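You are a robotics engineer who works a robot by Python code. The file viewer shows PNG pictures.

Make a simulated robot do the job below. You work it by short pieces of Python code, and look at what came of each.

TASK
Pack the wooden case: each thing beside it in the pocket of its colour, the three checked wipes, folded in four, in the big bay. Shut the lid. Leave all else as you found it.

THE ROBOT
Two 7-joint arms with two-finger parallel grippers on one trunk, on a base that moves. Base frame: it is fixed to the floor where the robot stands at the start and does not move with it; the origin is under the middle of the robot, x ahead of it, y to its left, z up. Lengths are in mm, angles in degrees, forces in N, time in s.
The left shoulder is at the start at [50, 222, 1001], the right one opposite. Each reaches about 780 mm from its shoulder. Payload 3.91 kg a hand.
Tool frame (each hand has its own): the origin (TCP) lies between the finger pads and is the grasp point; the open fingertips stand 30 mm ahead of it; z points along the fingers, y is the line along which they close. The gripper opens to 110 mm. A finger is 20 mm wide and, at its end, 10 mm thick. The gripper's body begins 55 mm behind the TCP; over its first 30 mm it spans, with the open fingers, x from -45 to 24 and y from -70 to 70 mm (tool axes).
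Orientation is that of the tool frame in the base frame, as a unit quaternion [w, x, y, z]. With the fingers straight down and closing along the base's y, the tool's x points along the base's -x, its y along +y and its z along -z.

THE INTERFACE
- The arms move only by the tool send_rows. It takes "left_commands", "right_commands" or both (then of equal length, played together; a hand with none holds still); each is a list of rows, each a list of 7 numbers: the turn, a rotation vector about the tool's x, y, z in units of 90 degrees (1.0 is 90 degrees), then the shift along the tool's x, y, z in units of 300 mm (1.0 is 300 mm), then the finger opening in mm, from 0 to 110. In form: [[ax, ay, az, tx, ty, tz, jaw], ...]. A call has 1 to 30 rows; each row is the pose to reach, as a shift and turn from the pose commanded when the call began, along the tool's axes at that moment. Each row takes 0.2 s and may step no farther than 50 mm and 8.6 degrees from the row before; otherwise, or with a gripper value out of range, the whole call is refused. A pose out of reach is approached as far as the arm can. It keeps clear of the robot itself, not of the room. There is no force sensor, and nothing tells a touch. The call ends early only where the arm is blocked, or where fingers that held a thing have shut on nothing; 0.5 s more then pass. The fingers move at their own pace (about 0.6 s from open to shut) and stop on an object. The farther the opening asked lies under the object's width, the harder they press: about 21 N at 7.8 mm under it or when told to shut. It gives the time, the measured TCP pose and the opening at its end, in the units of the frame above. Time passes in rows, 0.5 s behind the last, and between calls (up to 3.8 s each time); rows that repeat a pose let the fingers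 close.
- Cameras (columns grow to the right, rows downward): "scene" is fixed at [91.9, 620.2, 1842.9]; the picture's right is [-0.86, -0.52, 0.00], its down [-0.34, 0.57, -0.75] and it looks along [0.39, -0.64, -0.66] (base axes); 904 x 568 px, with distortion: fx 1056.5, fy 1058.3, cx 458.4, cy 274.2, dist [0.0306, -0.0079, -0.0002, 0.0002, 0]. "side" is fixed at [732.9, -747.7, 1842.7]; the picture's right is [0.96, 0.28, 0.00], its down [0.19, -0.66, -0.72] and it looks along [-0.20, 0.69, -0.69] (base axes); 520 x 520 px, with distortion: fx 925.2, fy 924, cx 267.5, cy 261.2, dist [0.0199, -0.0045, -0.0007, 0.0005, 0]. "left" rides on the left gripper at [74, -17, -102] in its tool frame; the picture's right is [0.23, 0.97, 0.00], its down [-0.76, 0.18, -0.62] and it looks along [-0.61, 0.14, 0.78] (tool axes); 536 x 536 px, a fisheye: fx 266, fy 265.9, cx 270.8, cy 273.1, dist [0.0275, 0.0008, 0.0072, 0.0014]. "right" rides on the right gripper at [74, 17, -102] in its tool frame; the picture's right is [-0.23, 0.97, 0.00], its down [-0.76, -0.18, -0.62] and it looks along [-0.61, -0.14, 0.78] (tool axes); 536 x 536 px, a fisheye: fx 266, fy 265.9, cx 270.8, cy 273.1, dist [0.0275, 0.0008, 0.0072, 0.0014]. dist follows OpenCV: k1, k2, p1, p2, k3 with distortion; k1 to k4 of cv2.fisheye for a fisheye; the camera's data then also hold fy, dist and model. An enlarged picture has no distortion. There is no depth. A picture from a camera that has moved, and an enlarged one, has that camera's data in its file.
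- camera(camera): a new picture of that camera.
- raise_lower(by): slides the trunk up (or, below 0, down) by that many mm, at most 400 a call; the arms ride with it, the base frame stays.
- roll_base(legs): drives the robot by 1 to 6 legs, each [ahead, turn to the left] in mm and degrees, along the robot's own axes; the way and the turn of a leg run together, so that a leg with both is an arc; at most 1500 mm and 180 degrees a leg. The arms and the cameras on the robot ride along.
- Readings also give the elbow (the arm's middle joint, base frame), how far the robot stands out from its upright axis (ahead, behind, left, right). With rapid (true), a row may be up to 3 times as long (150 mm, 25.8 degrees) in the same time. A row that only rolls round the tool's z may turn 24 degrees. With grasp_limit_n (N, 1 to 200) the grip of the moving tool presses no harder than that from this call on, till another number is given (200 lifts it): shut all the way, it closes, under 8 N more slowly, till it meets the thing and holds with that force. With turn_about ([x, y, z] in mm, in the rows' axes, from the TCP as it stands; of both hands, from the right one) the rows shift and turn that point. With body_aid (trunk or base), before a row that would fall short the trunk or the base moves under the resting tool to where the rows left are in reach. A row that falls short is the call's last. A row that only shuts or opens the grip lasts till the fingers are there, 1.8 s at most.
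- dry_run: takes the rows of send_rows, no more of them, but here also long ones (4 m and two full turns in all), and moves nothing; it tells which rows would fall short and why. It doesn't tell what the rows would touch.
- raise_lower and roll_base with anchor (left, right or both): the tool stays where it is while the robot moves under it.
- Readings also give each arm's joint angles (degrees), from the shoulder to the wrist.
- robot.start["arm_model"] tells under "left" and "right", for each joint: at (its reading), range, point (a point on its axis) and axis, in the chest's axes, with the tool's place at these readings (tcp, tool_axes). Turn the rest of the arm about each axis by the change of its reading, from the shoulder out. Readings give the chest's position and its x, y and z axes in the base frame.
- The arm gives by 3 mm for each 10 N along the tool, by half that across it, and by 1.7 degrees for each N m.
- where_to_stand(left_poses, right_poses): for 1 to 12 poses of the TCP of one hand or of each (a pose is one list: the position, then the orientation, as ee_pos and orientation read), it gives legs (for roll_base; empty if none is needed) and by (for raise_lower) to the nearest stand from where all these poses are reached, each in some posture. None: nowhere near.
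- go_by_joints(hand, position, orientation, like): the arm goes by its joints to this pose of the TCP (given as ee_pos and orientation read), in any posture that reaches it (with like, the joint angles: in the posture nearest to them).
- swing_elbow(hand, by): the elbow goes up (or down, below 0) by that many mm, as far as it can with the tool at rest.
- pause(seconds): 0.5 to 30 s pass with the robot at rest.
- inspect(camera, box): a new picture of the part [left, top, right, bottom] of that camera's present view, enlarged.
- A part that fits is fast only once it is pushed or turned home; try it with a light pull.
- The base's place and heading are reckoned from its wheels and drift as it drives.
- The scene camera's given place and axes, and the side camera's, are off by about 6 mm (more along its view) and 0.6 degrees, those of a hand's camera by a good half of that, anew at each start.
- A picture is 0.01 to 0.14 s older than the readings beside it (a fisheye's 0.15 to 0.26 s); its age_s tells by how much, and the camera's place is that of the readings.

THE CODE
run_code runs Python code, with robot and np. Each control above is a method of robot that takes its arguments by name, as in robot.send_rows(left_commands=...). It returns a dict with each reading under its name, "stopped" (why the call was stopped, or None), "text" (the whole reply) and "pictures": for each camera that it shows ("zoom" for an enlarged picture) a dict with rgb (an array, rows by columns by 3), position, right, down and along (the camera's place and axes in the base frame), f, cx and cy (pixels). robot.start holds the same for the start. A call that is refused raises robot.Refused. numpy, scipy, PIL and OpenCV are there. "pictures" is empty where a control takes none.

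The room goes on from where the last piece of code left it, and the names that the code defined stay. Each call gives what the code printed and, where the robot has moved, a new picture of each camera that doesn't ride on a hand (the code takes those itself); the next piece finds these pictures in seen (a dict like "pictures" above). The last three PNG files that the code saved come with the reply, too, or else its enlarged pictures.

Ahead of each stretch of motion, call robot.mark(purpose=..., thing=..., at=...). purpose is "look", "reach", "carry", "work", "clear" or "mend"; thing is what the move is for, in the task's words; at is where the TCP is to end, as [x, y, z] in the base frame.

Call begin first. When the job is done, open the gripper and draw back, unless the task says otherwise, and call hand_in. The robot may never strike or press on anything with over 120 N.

Request:
begin()

```text
The code runs in /workdir/runs/start0.
time: 0.0
left_ee_pos: [440.9, 180.1, 1201.3]
left_orientation: [0.0, -0.001, 1.0, 0.0]
left_grip_width: 110.0
left_joint angles: [151.5, 11.5, -137.0, 46.6, 149.9, -115.2, 22.7]
left_elbow: [203.0, 268.0, 1253.0]
right_ee_pos: [355.9, -189.1, 1175.5]
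right_orientation: [0.0, -0.001, 1.0, 0.0]
right_grip_width: 110.0
right_joint angles: [163.1, 27.9, -128.7, 79.2, -32.3, 108.8, -141.4]
right_elbow: [140.0, -348.0, 1257.0]
trunk travel left (down, up): [-243.0, 239.0]
robot x, y, heading: [-1.9, 3.5, 0.0]
stands out: [490.0, 290.0, 340.0, 420.0]
chest position: [-0.0, -0.0, 1001.4]
chest axes: [[1.0, 0.0, 0.0], [0.0, 1.0, 0.0], [0.0, 0.0, 1.0]]
at 0 s; pictures: scene, side
```

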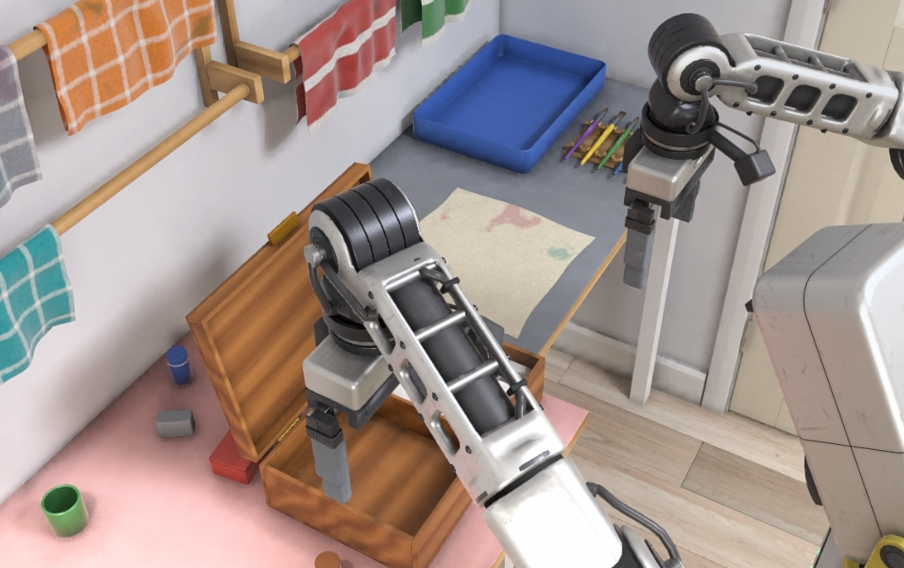

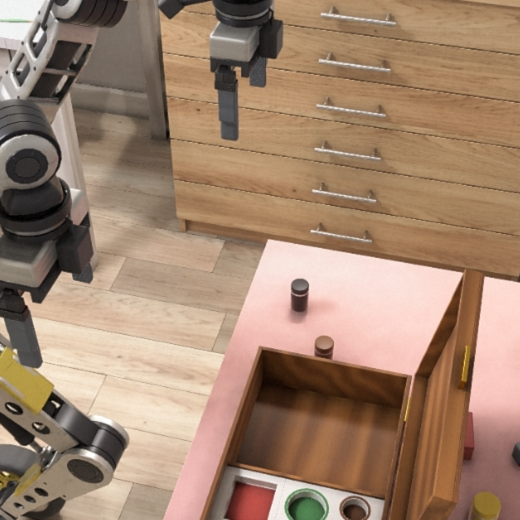

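```python
import numpy as np, cv2, json
from PIL import Image
print(robot.start.keys())
print(robot.start['arm_model'])
def save(p,name,scale=1):
    im=Image.fromarray(p['rgb'])
    if scale!=1: im=im.resize((int(im.width*scale),int(im.height*scale)),Image.LANCZOS)
    im.save(name)
P={}
for c in ['scene','side','left','right']:
    r=robot.camera(camera=c)
    P[c]=r['pictures'][c]
    print(c,{k:v for k,v in P[c].items() if k!='rgb'})
save(P['left'],'l.png',2);save(P['right'],'r.png',2);save(P['scene'],'s.png',2)
```

```text
dict_keys(['stopped', 'text', 'time', 'left_ee_pos', 'left_orientation', 'left_grip_width', 'left_joint angles', 'left_elbow', 'right_ee_pos', 'right_orientation', 'right_grip_width', 'right_joint angles', 'right_elbow', 'trunk travel left (down, up)', 'robot x, y, heading', 'stands out', 'chest position', 'chest axes', 'pictures', 'arm_model'])
{'left': {'at': [151.5, 11.54, -136.98, 46.59, 149.92, -115.18, 22.74], 'range': [[-66.0, 170.0], [-23.0, 147.0], [-147.0, 147.0], [2.0, 144.0], [-164.0, 164.0], [-115.0, 115.0], [-172.0, 172.0]], 'point': [[50.0, 157.8, 0.0], [50.0, 222.2, 0.0], [91.7, 240.1, 76.9], [203.3, 268.4, 251.7], [277.3, 248.4, 306.5], [440.9, 180.3, 389.9], [440.9, 180.2, 334.9]], 'axis': [[0.0, -1.0, 0.0], [-0.8788, 0.0, 0.4772], [-0.4675, -0.2001, -0.861], [0.5298, 0.7164, -0.4541], [-0.8354, 0.3481, -0.4255], [-0.3848, -0.923, 0.0005], [0.0002, 0.0005, 1.0]], 'slides': [False, False, False, False, False, False, False], 'tcp': [440.9, 180.2, 199.9], 'tool_axes': [[-1.0, -0.0019, 0.0002], [-0.0019, 1.0, -0.0005], [-0.0002, -0.0005, -1.0]]}, 'right': {'at': [163.12, 27.87, -128.68, 79.24, -32.31, 108.8, -141.44], 'range': [[-66.0, 170.0], [-23.0, 147.0], [-147.0, 147.0], [2.0, 144.0], [-164.0, 164.0], [-115.0, 115.0], [-172.0,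 172.0]], 'point': [[50.0, -157.8, 0.0], [50.0, -222.2, 0.0], [72.9, -264.0, 75.5], [140.5, -347.6, 255.1], [211.0, -304.9, 300.8], [355.9, -189.2, 364.1], [355.9, -189.2, 309.1]], 'axis': [[0.0, -1.0, 0.0], [0.9569, 0.0, -0.2904], [0.2567, -0.4675, 0.8459], [-0.6622, 0.5525, 0.5062], [0.7395, 0.5907, 0.3228], [-0.6242, 0.7813, 0.0004], [0.0002, 0.0006, -1.0]], 'slides': [False, False, False, False, False, False, False], 'tcp': [355.9, -189.1, 174.1], 'tool_axes': [[-1.0, -0.0011, -0.0002], [-0.0011, 1.0, 0.0006], [0.0002, 0.0006, -1.0]]}}
scene {'position': array([  91.9,  620.2, 1842.9]), 'right': array([-0.8564, -0.5164,  0.    ]), 'down': array([-0.3416,  0.5665, -0.75  ]), 'along': array([ 0.3873, -0.6423, -0.6615]), 'f': 1056.5, 'cx': 458.4, 'cy': 274.2, 'fy': 1058.3, 'dist': array([ 0.0306, -0.0079, -0.0002,  0.0002,  0.    ]), 'model': 'radial', 'age_s': 0.019}
side {'position': array([ 732.9, -747.7, 1842.7]), 'right': array([0.961 , 0.2767, 0.    ]), 'down': array([ 0.1912, -0.664 , -0.7228]), 'along': array([-0.2   ,  0.6946, -0.691 ]), 'f': 925.2, 'cx': 267.5, 'cy': 261.2, 'fy': 924.0, 'dist': array([ 0.0199, -0.0045, -0.0007,  0.0005,  0.    ]), 'model': 'radial', 'age_s': 0.036}
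left {'position': array([ 367.6,  163. , 1304. ]), 'right': array([-2.291e-01,  9.734e-01, -3.000e-04]), 'down': array([0.7614, 0.1794, 0.623 ]), 'along': array([ 0.6065,  0.1425, -0.7822]), 'f': 266.0, 'cx': 270.8, 'cy': 273.1, 'fy': 265.9, 'dist': array([0.0275, 0.0008, 0.0072, 0.0014]), 'model': 'fisheye', 'age_s': 0.183}
right {'position': array([ 281.6, -171.4, 1276.7]), 'right': array([2.264e-01, 9.741e-01, 9.000e-04]), 'down': array([ 0.7618, -0.1776,  0.6231]), 'along': array([ 0.607 , -0.1403, -0.7822]), 'f': 266.0, 'cx': 270.8, 'cy': 273.1, 'fy': 265.9, 'dist': array([0.0275, 0.0008, 0.0072, 0.0014]), 'model': 'fisheye', 'age_s': 0.237}
at 0 s; pictures: l.png, r.png, s.png
```

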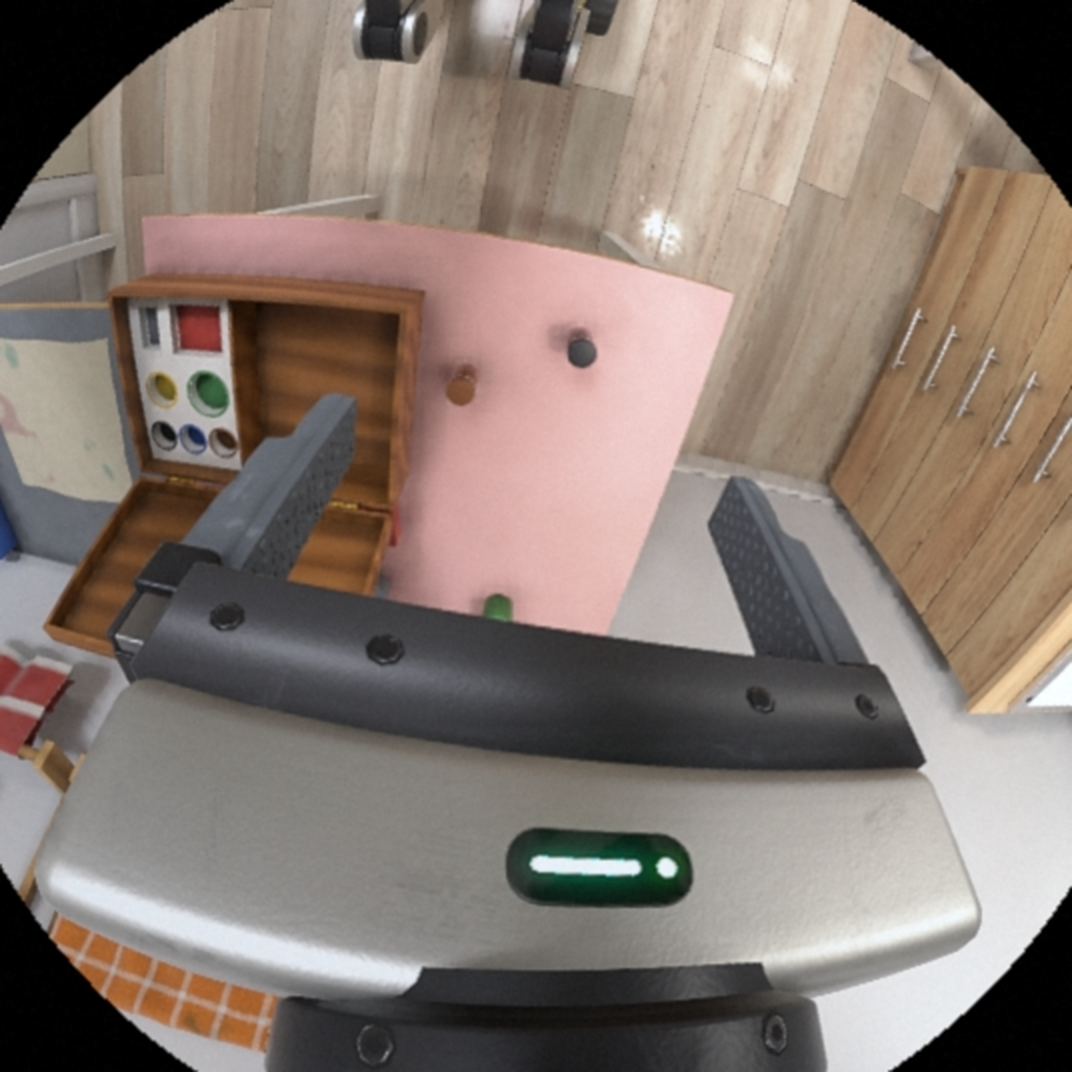

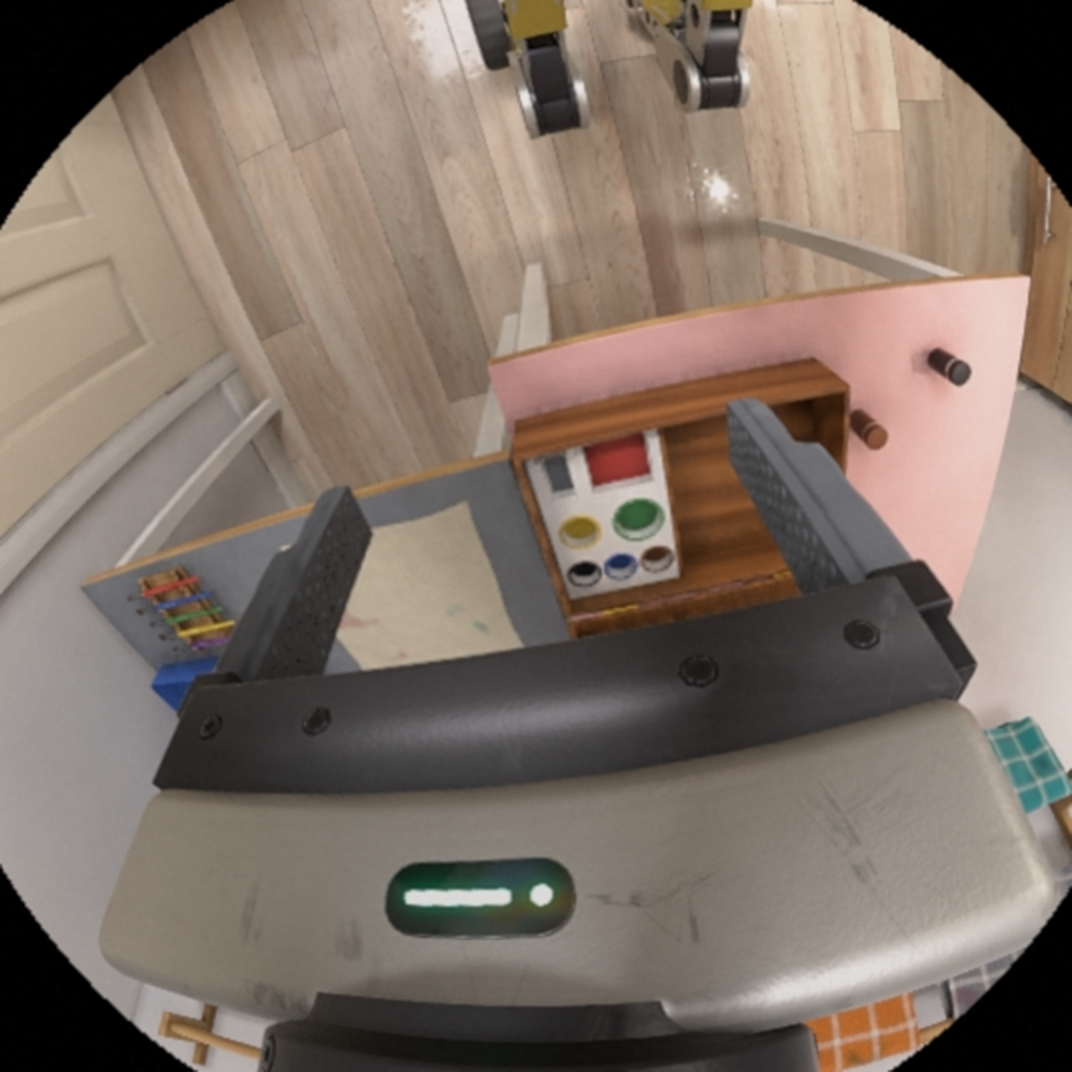

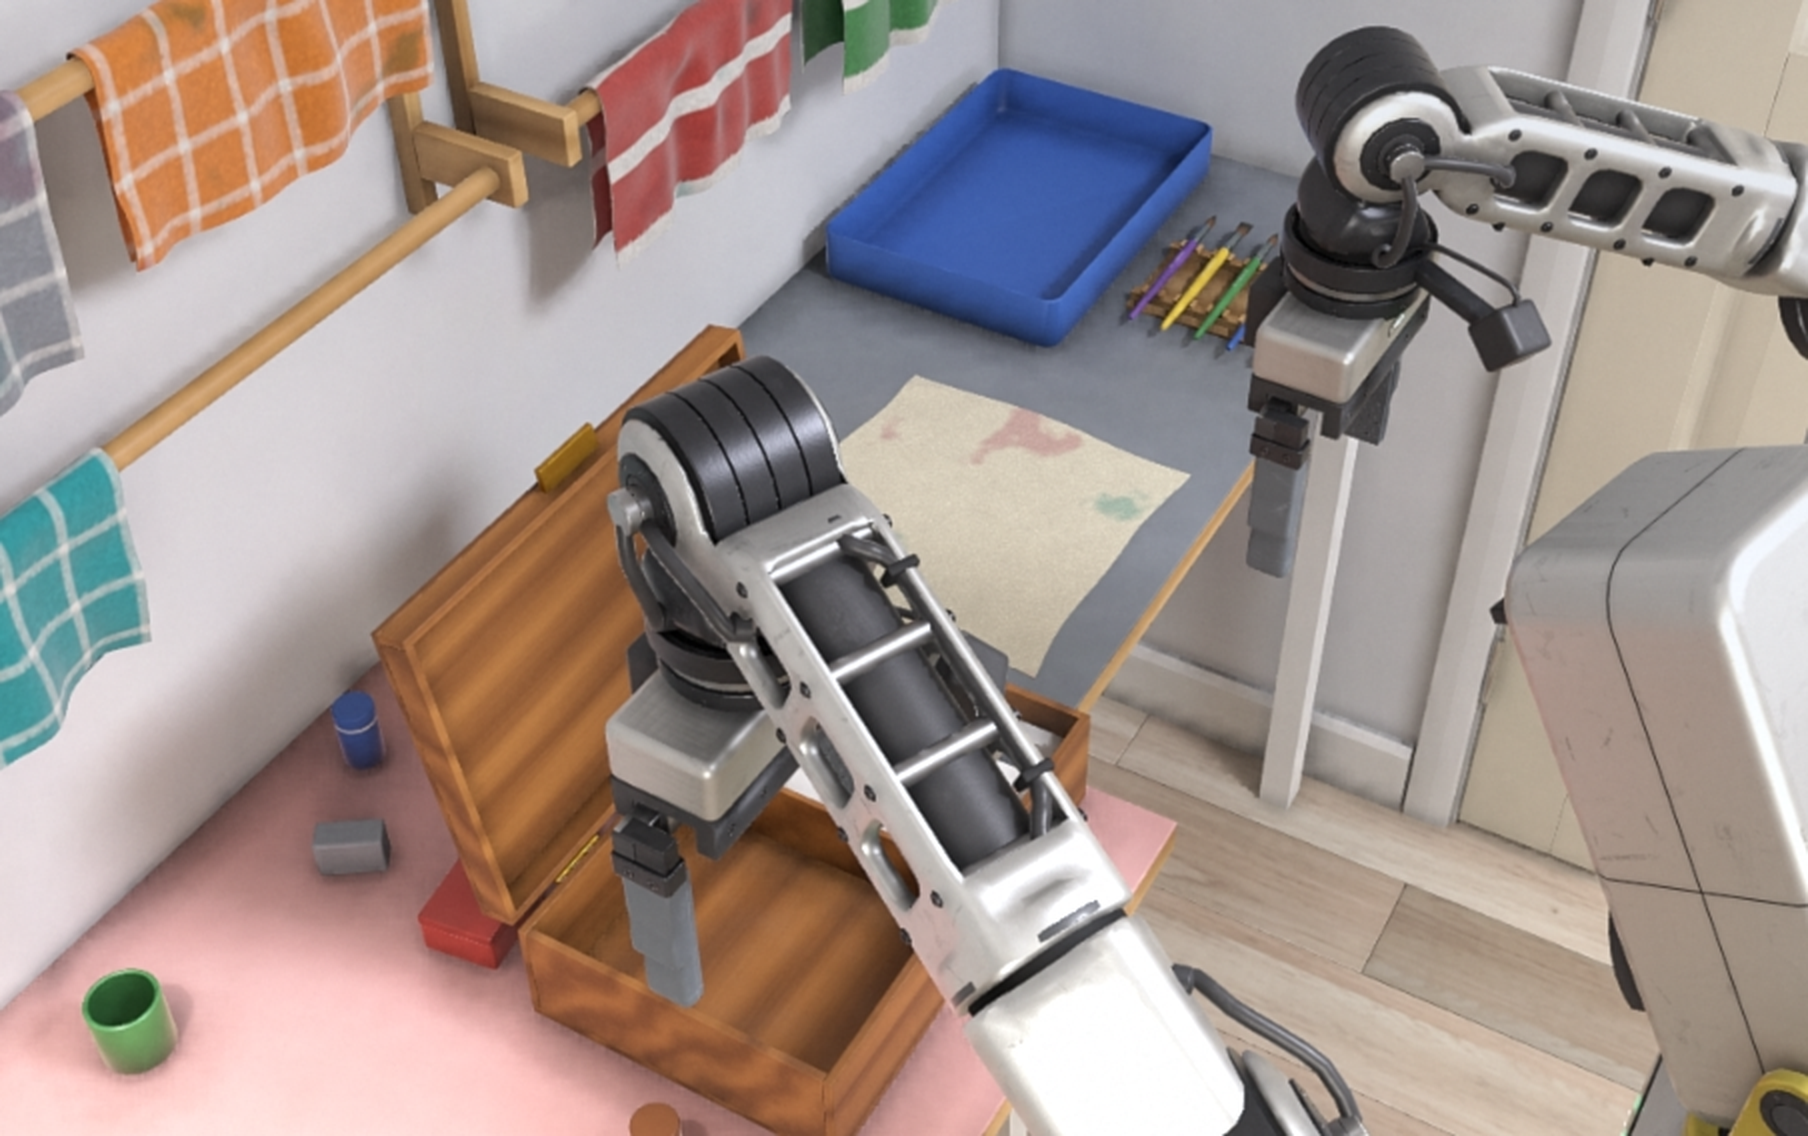

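```python
from scipy.spatial.transform import Rotation as Rot
def camR(p): return np.array([p['right'],p['down'],p['along']])
def Kmat(p): return np.array([[p['f'],0,p['cx']],[0,p.get('fy',p['f']),p['cy']],[0,0,1.]])
def ray(p,uv):
    pts=np.array(uv,float).reshape(1,1,2)
    m=p.get('model')
    if m=='fisheye':
        x=(uv[0]-p['cx'])/p['f']; y=(uv[1]-p['cy'])/p['fy']
        td=np.hypot(x,y); k=p['dist']; t=td
        for i in range(20):
            t=t-(t*(1+k[0]*t**2+k[1]*t**4+k[2]*t**6+k[3]*t**8)-td)/(1+3*k[0]*t**2+5*k[1]*t**4+7*k[2]*t**6+9*k[3]*t**8)
        d=np.array([x/td*np.sin(t),y/td*np.sin(t),np.cos(t)])
    else:
        dist=p.get('dist')
        n=cv2.undistortPoints(pts,Kmat(p),np.array(dist,float) if dist is not None else None).ravel()
        d=np.array([n[0],n[1],1.])
    d=camR(p).T@d
    return np.array(p['position'],float),d/np.linalg.norm(d)
def proj(p,X):
    X=np.atleast_2d(np.array(X,float)); c=(X-p['position'])@camR(p).T
    if p.get('model')=='fisheye':
        r=np.hypot(c[:,0],c[:,1]); t=np.arctan2(r,c[:,2]); k=p['dist']
        td=t*(1+k[0]*t**2+k[1]*t**4+k[2]*t**6+k[3]*t**8)
        uv=np.stack([p['cx']+p['f']*td*c[:,0]/r,p['cy']+p['fy']*td*c[:,1]/r],1)
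    else:
        dist=p.get('dist')
        uv=cv2.projectPoints(c,np.zeros(3),np.zeros(3),Kmat(p),np.array(dist,float) if dist is not None else None)[0].reshape(-1,2)
    return uv if len(uv)>1 else uv[0]
def onplane(p,uv,v,ax=2):
    o,d=ray(p,uv); return o+d*(v-o[ax])/d[ax]
def tri(*obs):
    A=np.zeros((3,3));b=np.zeros(3);rs=[]
    for p,uv in obs:
        o,d=ray(p,uv);M=np.eye(3)-np.outer(d,d);A+=M;b+=M@o;rs.append((o,M))
    X=np.linalg.solve(A,b)
    return X.round(1),[round(float(np.linalg.norm(M@(X-o))),1) for o,M in rs]
def zoom(c,box,name=None):
    r=robot.inspect(camera=c,box=list(box)); p=r['pictures']['zoom']
    if name: save(p,name)
    return p
np.set_printoptions(suppress=True,precision=2,linewidth=160)
Z1=zoom('side',[180,260,520,520],'z1.png'); print({k:v for k,v in Z1.items() if k!='rgb'},Z1['rgb'].shape)
Z2=zoom('scene',[0,300,300,568],'z2.png')
Z3=zoom('scene',[0,0,320,400],'z3.png')
```

```text
{'position': array([ 732.9, -747.7, 1842.7]), 'right': array([0.96, 0.28, 0.  ]), 'down': array([ 0.19, -0.66, -0.72]), 'along': array([-0.2 ,  0.69, -0.69]), 'f': 1416.8, 'cx': 133.9, 'cy': 109.0, 'age_s': 0.036} (520, 520, 3)
at 0 s; pictures: z1.png, z2.png, z3.png
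```

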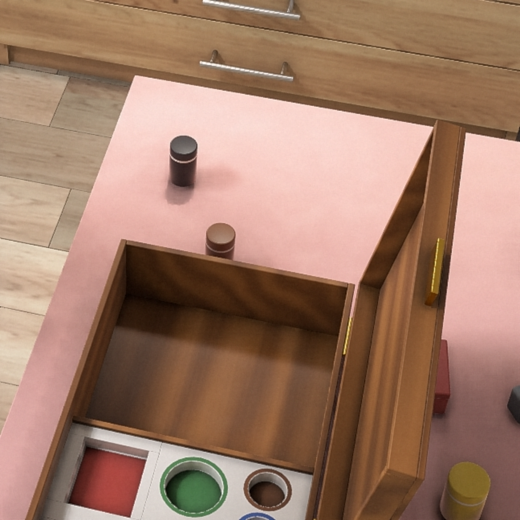

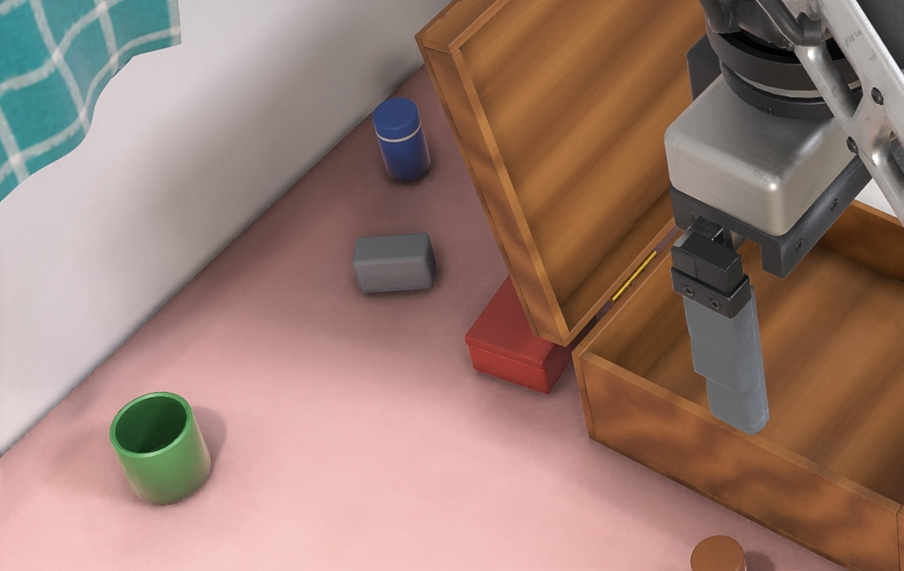

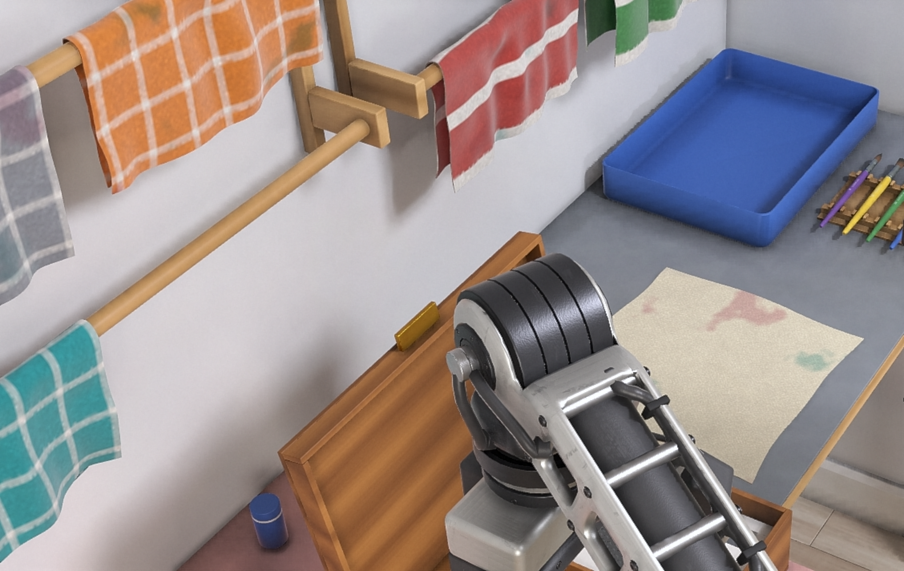

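```python
S,D,L,R=P['scene'],P['side'],P['left'],P['right']
h=lambda u,v:(u/2,v/2)
print('rim FL',tri((S,(414,537)),(D,(259,347)),(L,h(424,291)),(R,h(848,385))))
print('rim BL',tri((S,(261,465)),(D,(413,375))))
print('rim FR',tri((S,(545,358)),(L,h(109,290)),(R,h(511,457))))
print('table FR',tri((S,(588,411)),(L,h(142,216)),(R,h(489,362))))
print('table FL',tri((D,(268,240)),(L,h(733,293)),(R,h(1029,277))))
print('black',tri((D,(300,285)),(L,h(582,352)),(R,h(958,372))))
print('brown',tri((S,(328,560)),(D,(324,342)),(L,h(460,390)),(R,h(874,436))))
print('lid top L',tri((S,(187,317)),(Z1,(465,128))))
print('lid top R',tri((S,(355,163)),(Z1,(418,478)),(L,h(46,632))))
print('latch',tri((S,(284,225)),(Z1,(440,270))))
Z4=zoom('left',[40,120,240,320],'z1.png')
Z5=zoom('right',[230,170,450,330],'z2.png')
Z6=zoom('side',[400,380,520,520],'z3.png')
```

```text
rim FL (array([482.6,  72.8, 856.8]), [10.0, 1.7, 16.9, 7.8])
rim BL (array([696.1,  74.3, 861.5]), [5.6, 5.6])
rim FR (array([ 498.2, -250.7,  853.2]), [10.7, 8.5, 4.6])
table FR (array([ 433.1, -260.1,  777.8]), [9.7, 7.8, 2.0])
table FL (array([415.1, 367.8, 779.5]), [3.9, 3.2, 4.5])
black (array([504.7, 231.8, 826.3]), [4.2, 3.0, 5.6])
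brown (array([565. , 124.8, 830.9]), [5.3, 3.2, 6.4, 5.2])
lid top L (array([ 759.4,   76.4, 1070. ]), [4.1, 4.1])
lid top R (array([ 768. , -240.9, 1067. ]), [5.2, 3.1, 3.9])
latch (array([ 757.1,  -85.7, 1084.5]), [5.4, 5.4])
at 0 s; pictures: z1.png, z2.png, z3.png
```

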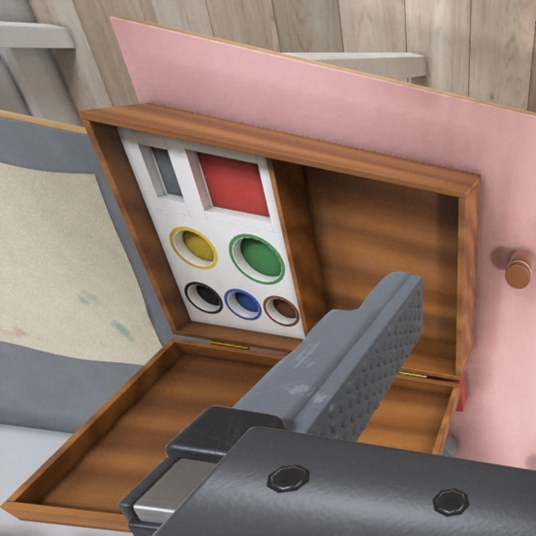

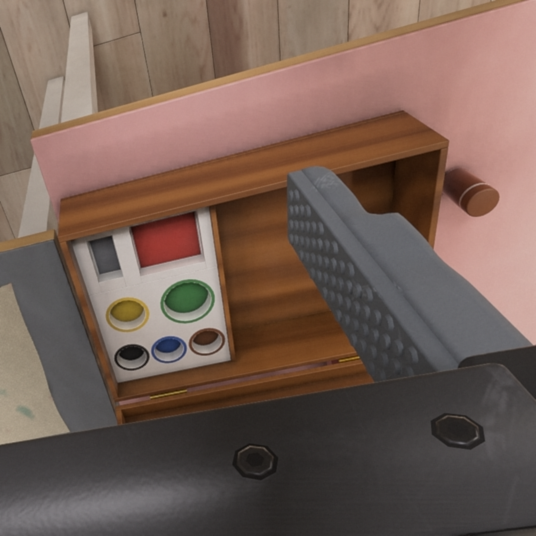

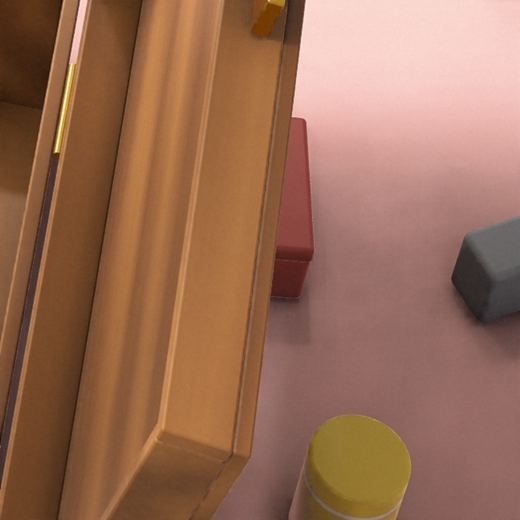

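```python
zt=779
for n,p,uv,z in [('wall1',Z2,(0,458),zt),('wall2',Z2,(420,68),zt),('green base',Z2,(168,470),zt),('green top',Z2,(152,424),zt+50),('blue base',Z2,(408,165),zt),('blue top',Z2,(396,113),zt+50),
 ('grey b1',Z2,(362,293),zt),('grey b2',Z2,(432,289),zt),('red b1',Z2,(474,369),zt),('red b2',Z2,(548,392),zt),('case BL bottom',Z2,(590,438),zt),('red side b',Z6,(301,298),zt),('grey side b',Z6,(483,321),zt),('yellow top',Z6,(359,460),zt+50),
 ('grey table',S,(520,140),zt),('grey table edge',S,(545,355),zt),('grey table edge2',S,(625,232),zt),('paper1',S,(458,188),zt),('paper2',S,(594,238),zt),('paper3',S,(518,337),zt)]:
    print(n,onplane(p,uv,z))
print('red top corner',tri((Z2,(465,340)),(Z6,(304,119))))
print('green', tri((Z2,(152,424)),(L,h(497,612))))
print('teal corner', tri((S,(75,320)),(R,h(1030,718))))
print('teal corner', tri((S,(75,320)),(R,h(985,732))))
print('orange corner', tri((S,(70,134)),(R,h(915,995)),(L,h(280,995))))
Z7=zoom('right',[380,340,536,536],'z1.png')
Z8=zoom('left',[0,300,160,536],'z2.png')
Z9=zoom('scene',[60,320,260,490],'z3.png')
```

```text
wall1 [971.62 254.75 779.  ]
wall2 [ 981.94 -106.23  779.  ]
green base [884.04 211.43 779.  ]
green top [876.95 213.66 829.  ]
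blue base [928.26 -35.17 779.  ]
blue top [925.69 -33.96 829.  ]
grey b1 [879.89  59.02 779.  ]
grey b2 [845.67  34.73 779.  ]
red b1 [783.56  67.99 779.  ]
red b2 [735.61  58.55 779.  ]
case BL bottom [694.2   71.44 779.  ]
red side b [798.47  21.99 779.  ]
grey side b [863.26  30.37 779.  ]
yellow top [822.   -73.21 829.  ]
grey table [ 806.9  -777.47  779.  ]
grey table edge [ 522.73 -329.18  779.  ]
grey table edge2 [ 539.92 -636.73  779.  ]
paper1 [ 828.02 -599.29  779.  ]
paper2 [ 575.66 -597.69  779.  ]
paper3 [ 572.21 -340.95  779.  ]
red top corner (array([784.1,  73.3, 813.3]), [4.2, 4.2])
green (array([869.9, 217.1, 824.6]), [8.8, 8.8])
teal corner (array([ 756.4,  199. , 1121.9]), [33.8, 33.8])
teal corner (array([ 795.4,  175.6, 1094.6]), [24.9, 24.9])
orange corner (array([ 864.1,   65.2, 1284.5]), [24.1, 18.8, 9.7])
at 0 s; pictures: z1.png, z2.png, z3.png
```

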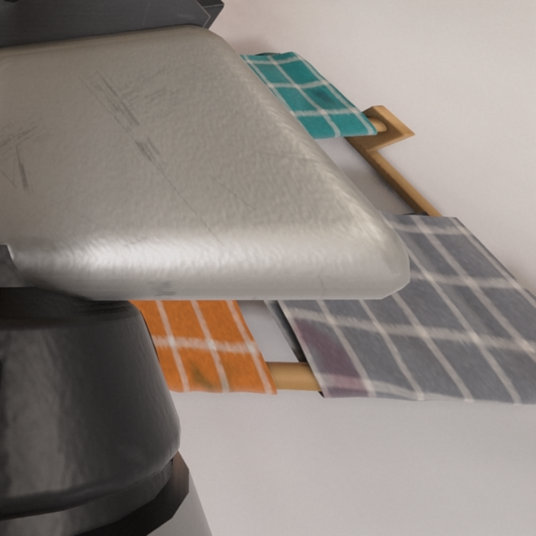

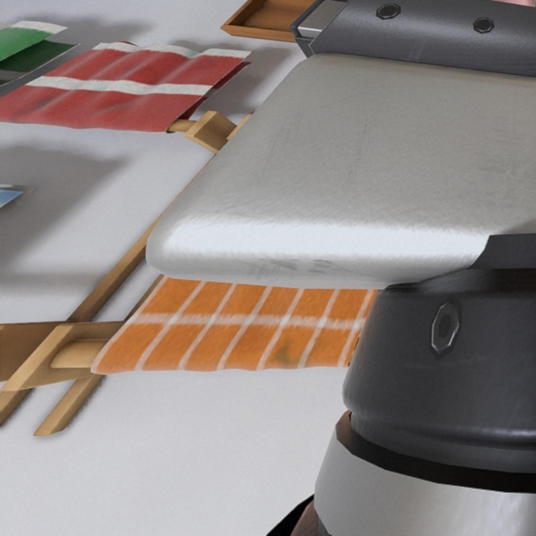

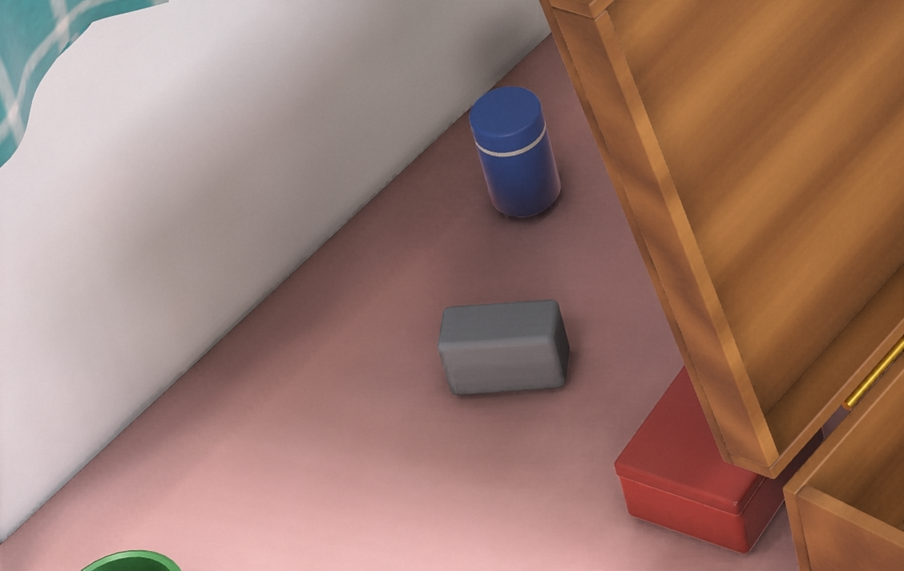

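```python
print('knee R',tri((L,h(390,45)),(R,h(552,115))))
print('knee L',tri((L,h(548,70)),(R,h(712,95)),(D,(108,440))))
print('drawer base',onplane(D,(178,228),0),onplane(D,(270,240),0),onplane(L,h(832,485),0),onplane(L,h(958,172),0))
print('table leg FL foot',onplane(L,h(605,235),0),onplane(R,h(762,226),0))
print('table leg FR foot',onplane(L,h(375,203),0),onplane(R,h(535,265),0))
print('grey leg foot',onplane(S,(640,402),0),onplane(R,h(275,405),0))
print('grey table corner',tri((S,(625,232)),(R,h(130,568))), onplane(R,h(83,582),779))
print('paper corner',tri((S,(594,238)),(R,h(283,548))), tri((S,(518,337)),(R,h(468,502)),(L,h(105,343))))
print('tray',tri((S,(527,150)),(R,h(160,668))))
# rails
for x in (880,900,920):
  print(x,'low rail',onplane(S,(243,92),x,0),onplane(S,(57,228),x,0),'up rail',onplane(S,(10,53),x,0),onplane(S,(40,38),x,0))
print('bracket wall',onplane(S,(210,105),975,0))
print('grey/orange gap up rail',tri((S,(25,45)),(Z7,(295,376))))
print('orange end up rail',tri((S,(38,31)),(Z7,(275,392))))
print('red stripe corner',tri((S,(309,130)),(Z8,(250,52))))
print('low rail end R', tri((S,(262,80)),(Z8,(250,115))))
r=robot.where_to_stand(left_poses=[[927,-35,810,0,0,1,0]])
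print(r['text'])
r=robot.where_to_stand(left_poses=[[880,212,810,0,0,1,0]])
print(r['text'])
save(P['side'],'d.png',2)
```

```text
knee R (array([ 174.5, -129.1,  349.7]), [0.4, 0.4])
knee L (array([186.3, 120.4, 433.2]), [12.4, 18.6, 13.0])
drawer base [ -97.85 1168.83   -0.  ] [ 181.55 1193.81   -0.  ] [ 929.26 1233.81    0.  ] [ -67.17 1162.09    0.  ]
table leg FL foot [449.53 332.43   0.  ] [457.2  317.75   0.  ]
table leg FR foot [ 478.22 -207.51    0.  ] [ 463.66 -228.07    0.  ]
grey leg foot [  579.86 -1003.75     0.  ] [  620.28 -1003.72     0.  ]
grey table corner (array([ 227. ,   96.7, 1433.8]), [51.0, 51.0]) [  568.13 -1025.82   779.  ]
paper corner (array([ 551.3, -531.3,  841.1]), [4.1, 4.1]) (array([ 578.3, -324. ,  788.8]), [13.1, 2.1, 11.7])
tray (array([ 625.4, -604.2,  964.3]), [79.5, 79.5])
880 low rail [ 880.   -186.09 1166.07] [ 880.    108.5  1160.38] up rail [ 880.     98.84 1356.51] [ 880.     64.17 1355.33]
900 low rail [ 900.   -206.56 1148.89] [ 900.     95.52 1143.06] up rail [ 900.     85.61 1344.17] [ 900.     50.06 1342.96]
920 low rail [ 920.   -227.02 1131.72] [ 920.     82.53 1125.74] up rail [ 920.     72.38 1331.83] [ 920.     35.95 1330.59]
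bracket wall [ 975.   -220.09 1098.28]
grey/orange gap up rail (array([ 896.8,   72.4, 1341.3]), [5.2, 5.2])
orange end up rail (array([ 900.7,   50.3, 1348.2]), [1.8, 1.8])
red stripe corner (array([ 907.4, -316.8, 1019.9]), [10.6, 10.6])
low rail end R (array([ 927.9, -253.2, 1119.4]), [17.0, 17.0])
legs: [[0.0, 18.4], [237.2, 0.0], [0.0, -108.4]]
by: 0.0
legs: [[0.0, 18.4], [237.2, 0.0], [0.0, -78.4]]
by: 0.0
at 0 s; pictures: scene, side, d.png
```

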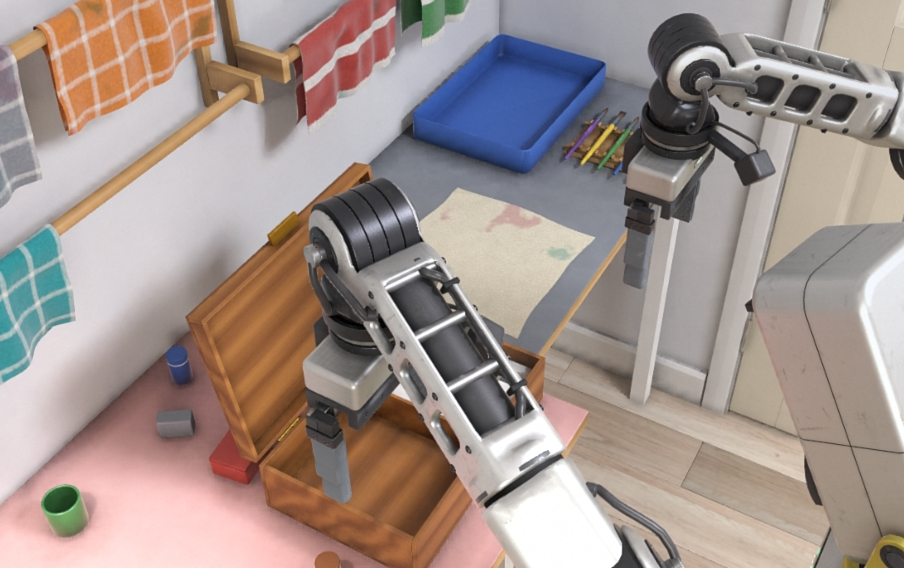

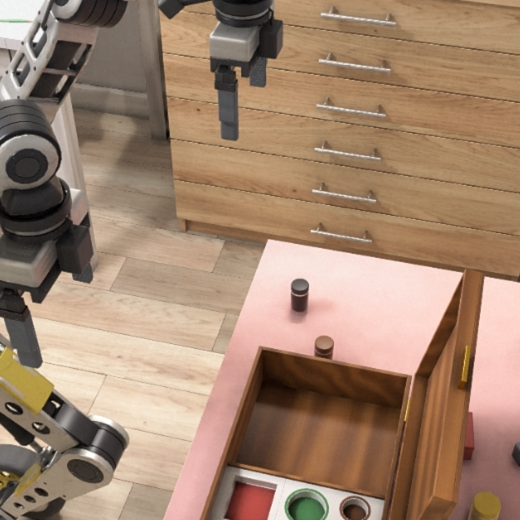

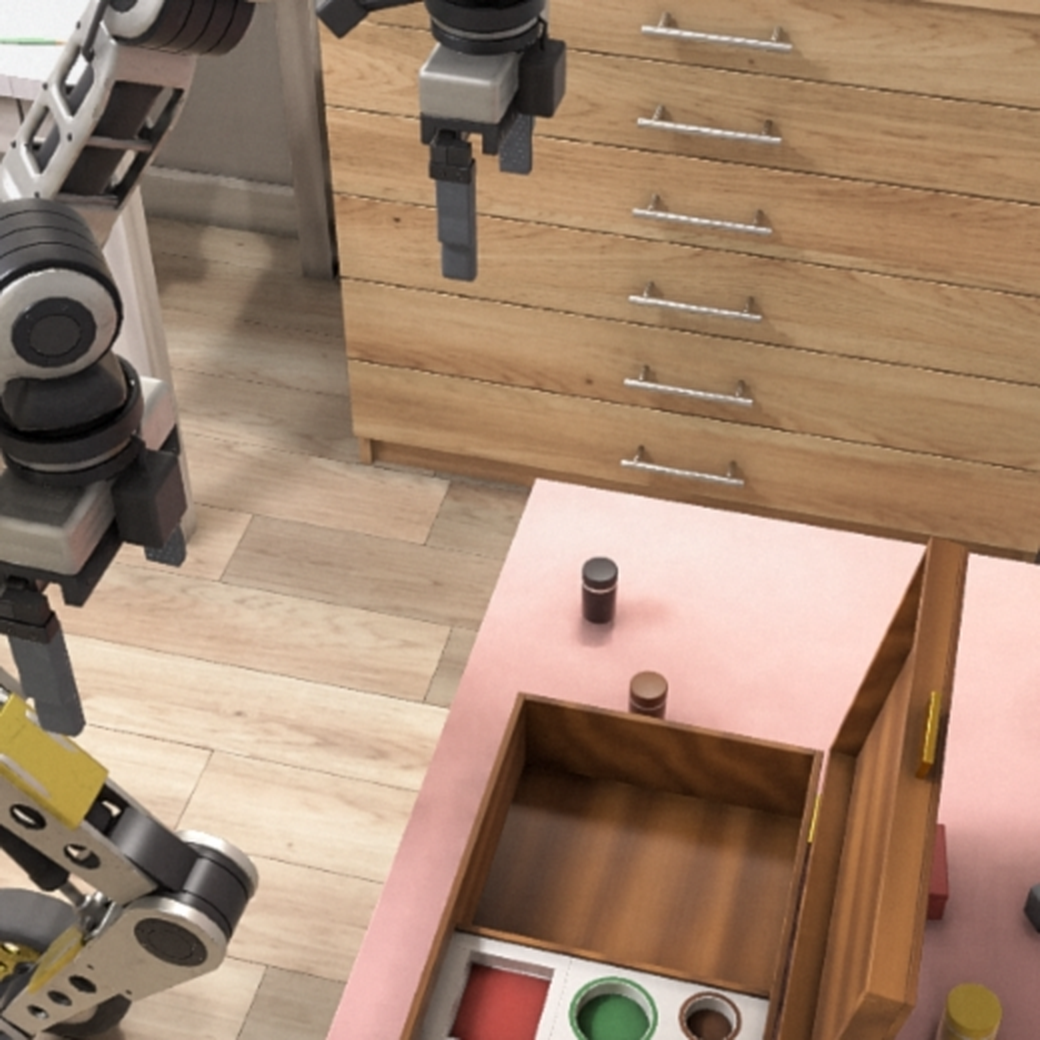

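```python
def zoomb(c,box,name,scale=2):
    p=zoom(c,box); save(p,name,scale); return p
A1=zoomb('left',[45,135,155,245],'z1.png')
A2=zoomb('right',[245,205,355,315],'z2.png')
A3=zoomb('side',[190,400,410,520],'z3.png')
```

```text
at 0 s; pictures: z1.png, z2.png, z3.png
```

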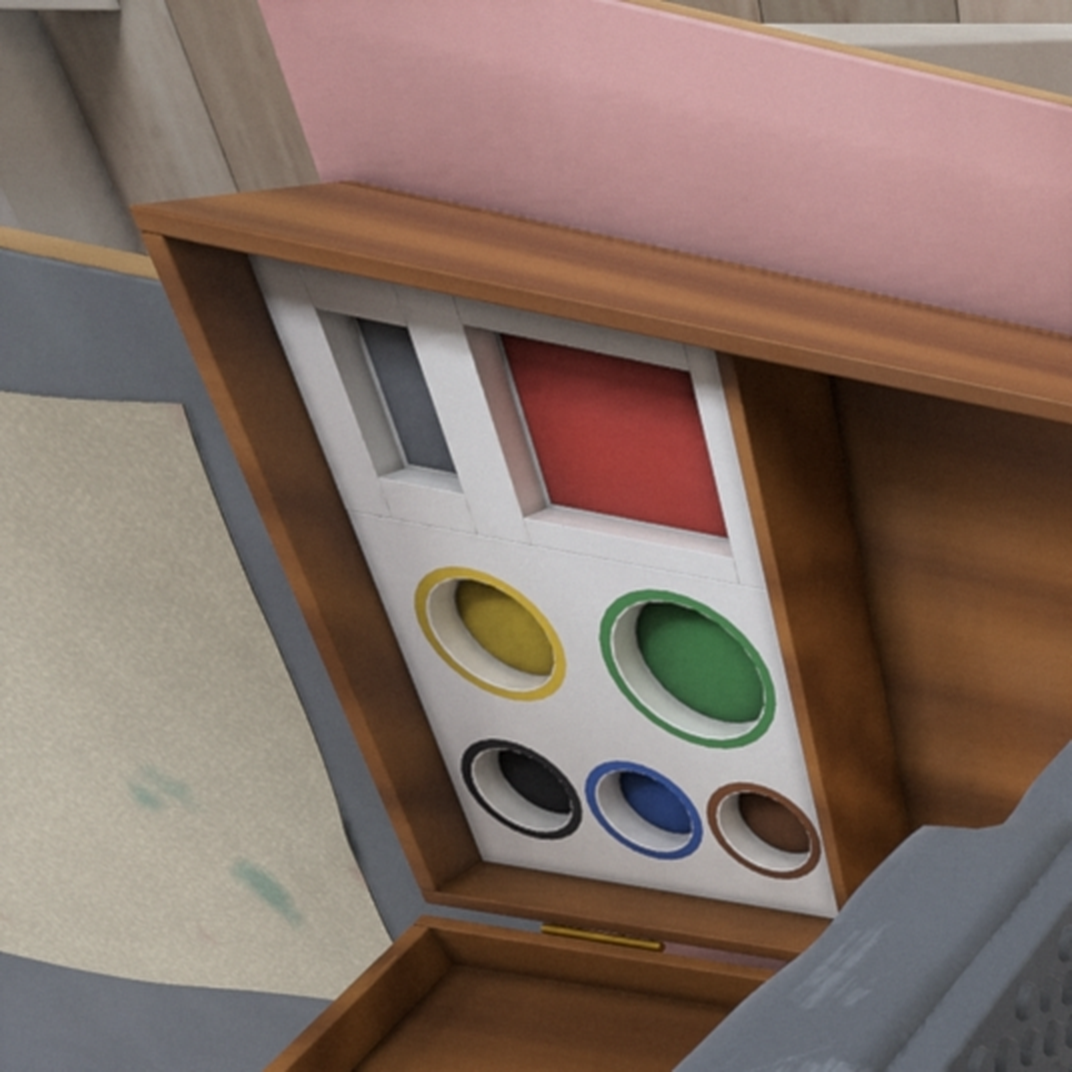

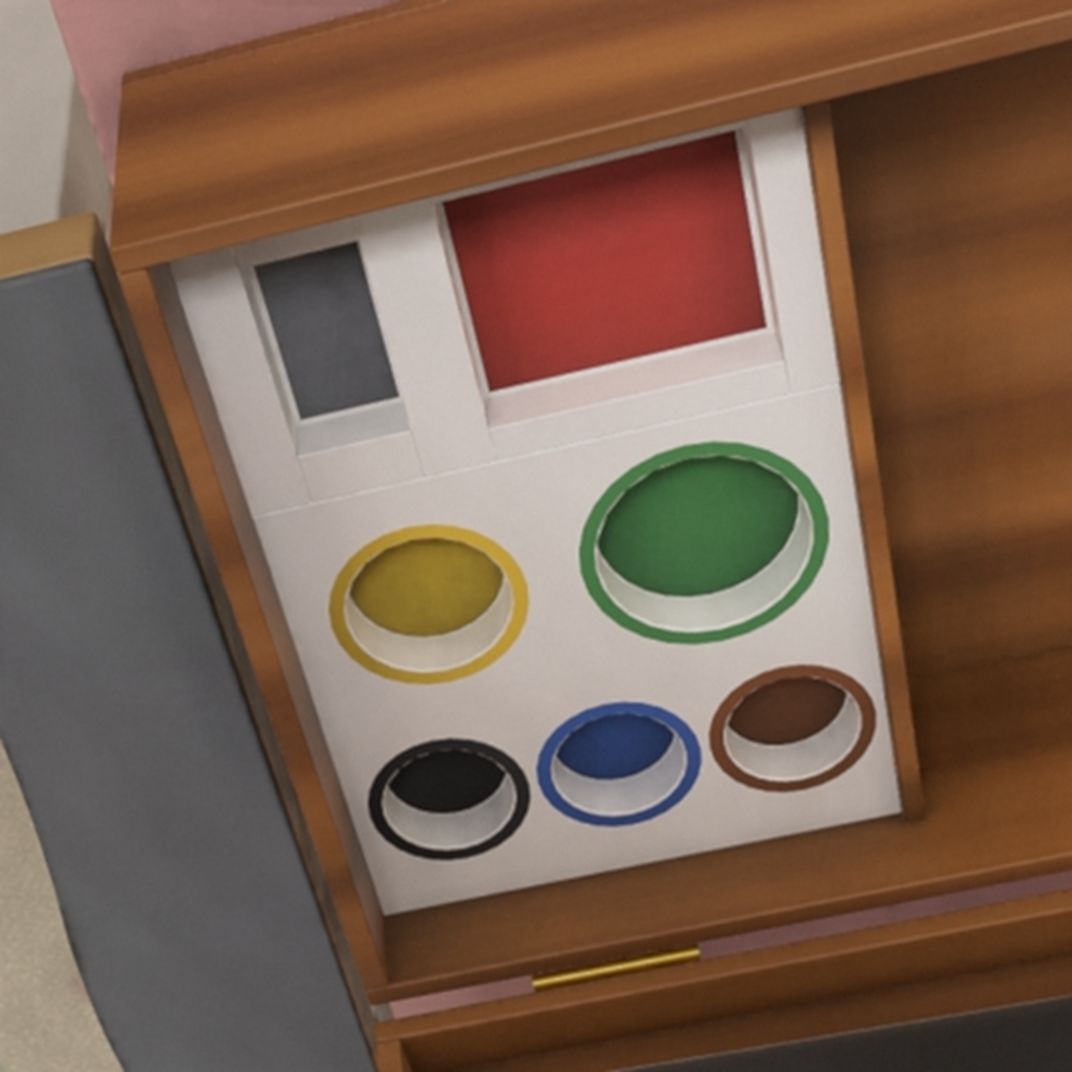

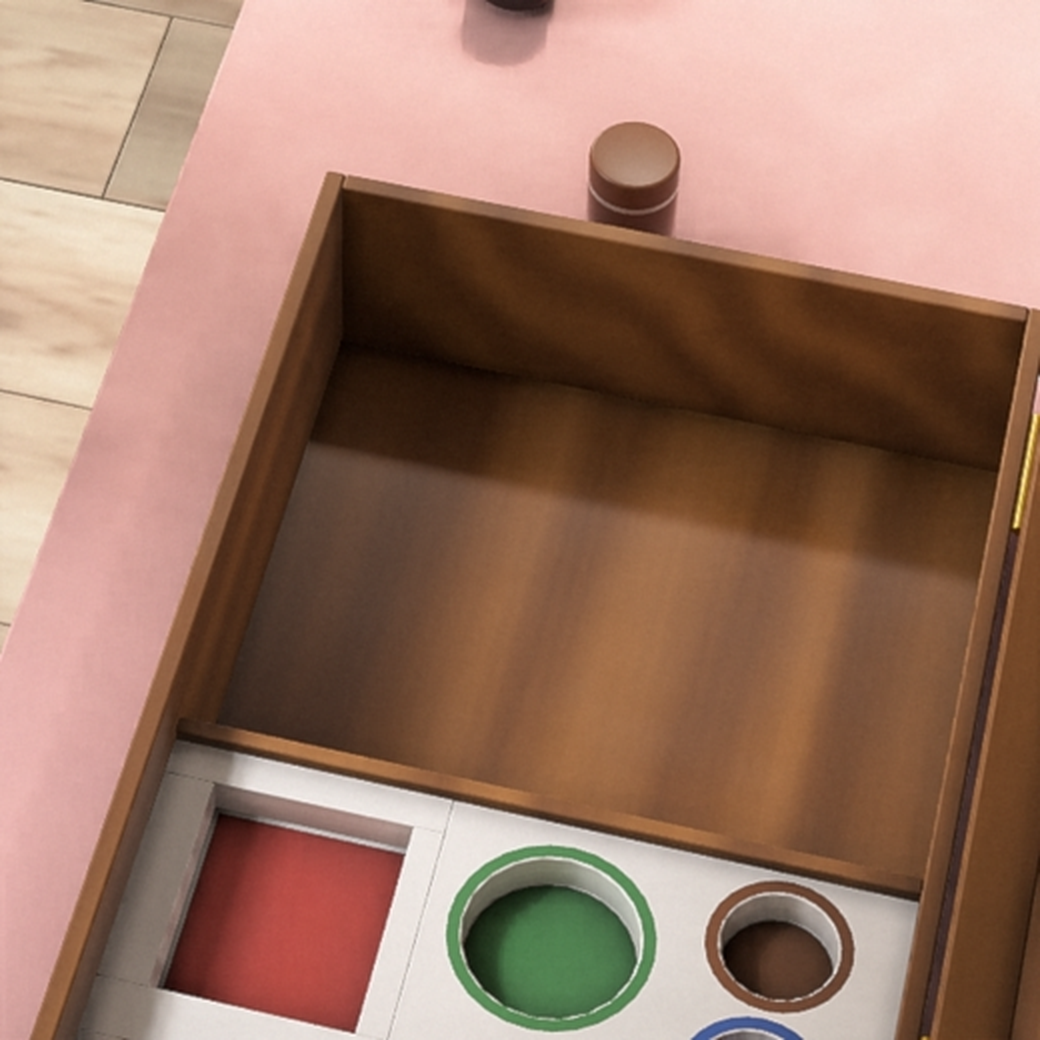

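```python
B1=zoomb('left',[180,110,380,260],'z1.png')
B2=zoomb('right',[385,115,525,255],'z2.png')
B3=zoomb('scene',[180,380,480,568],'z3.png')
```

```text
at 0 s; pictures: z1.png, z2.png, z3.png
```

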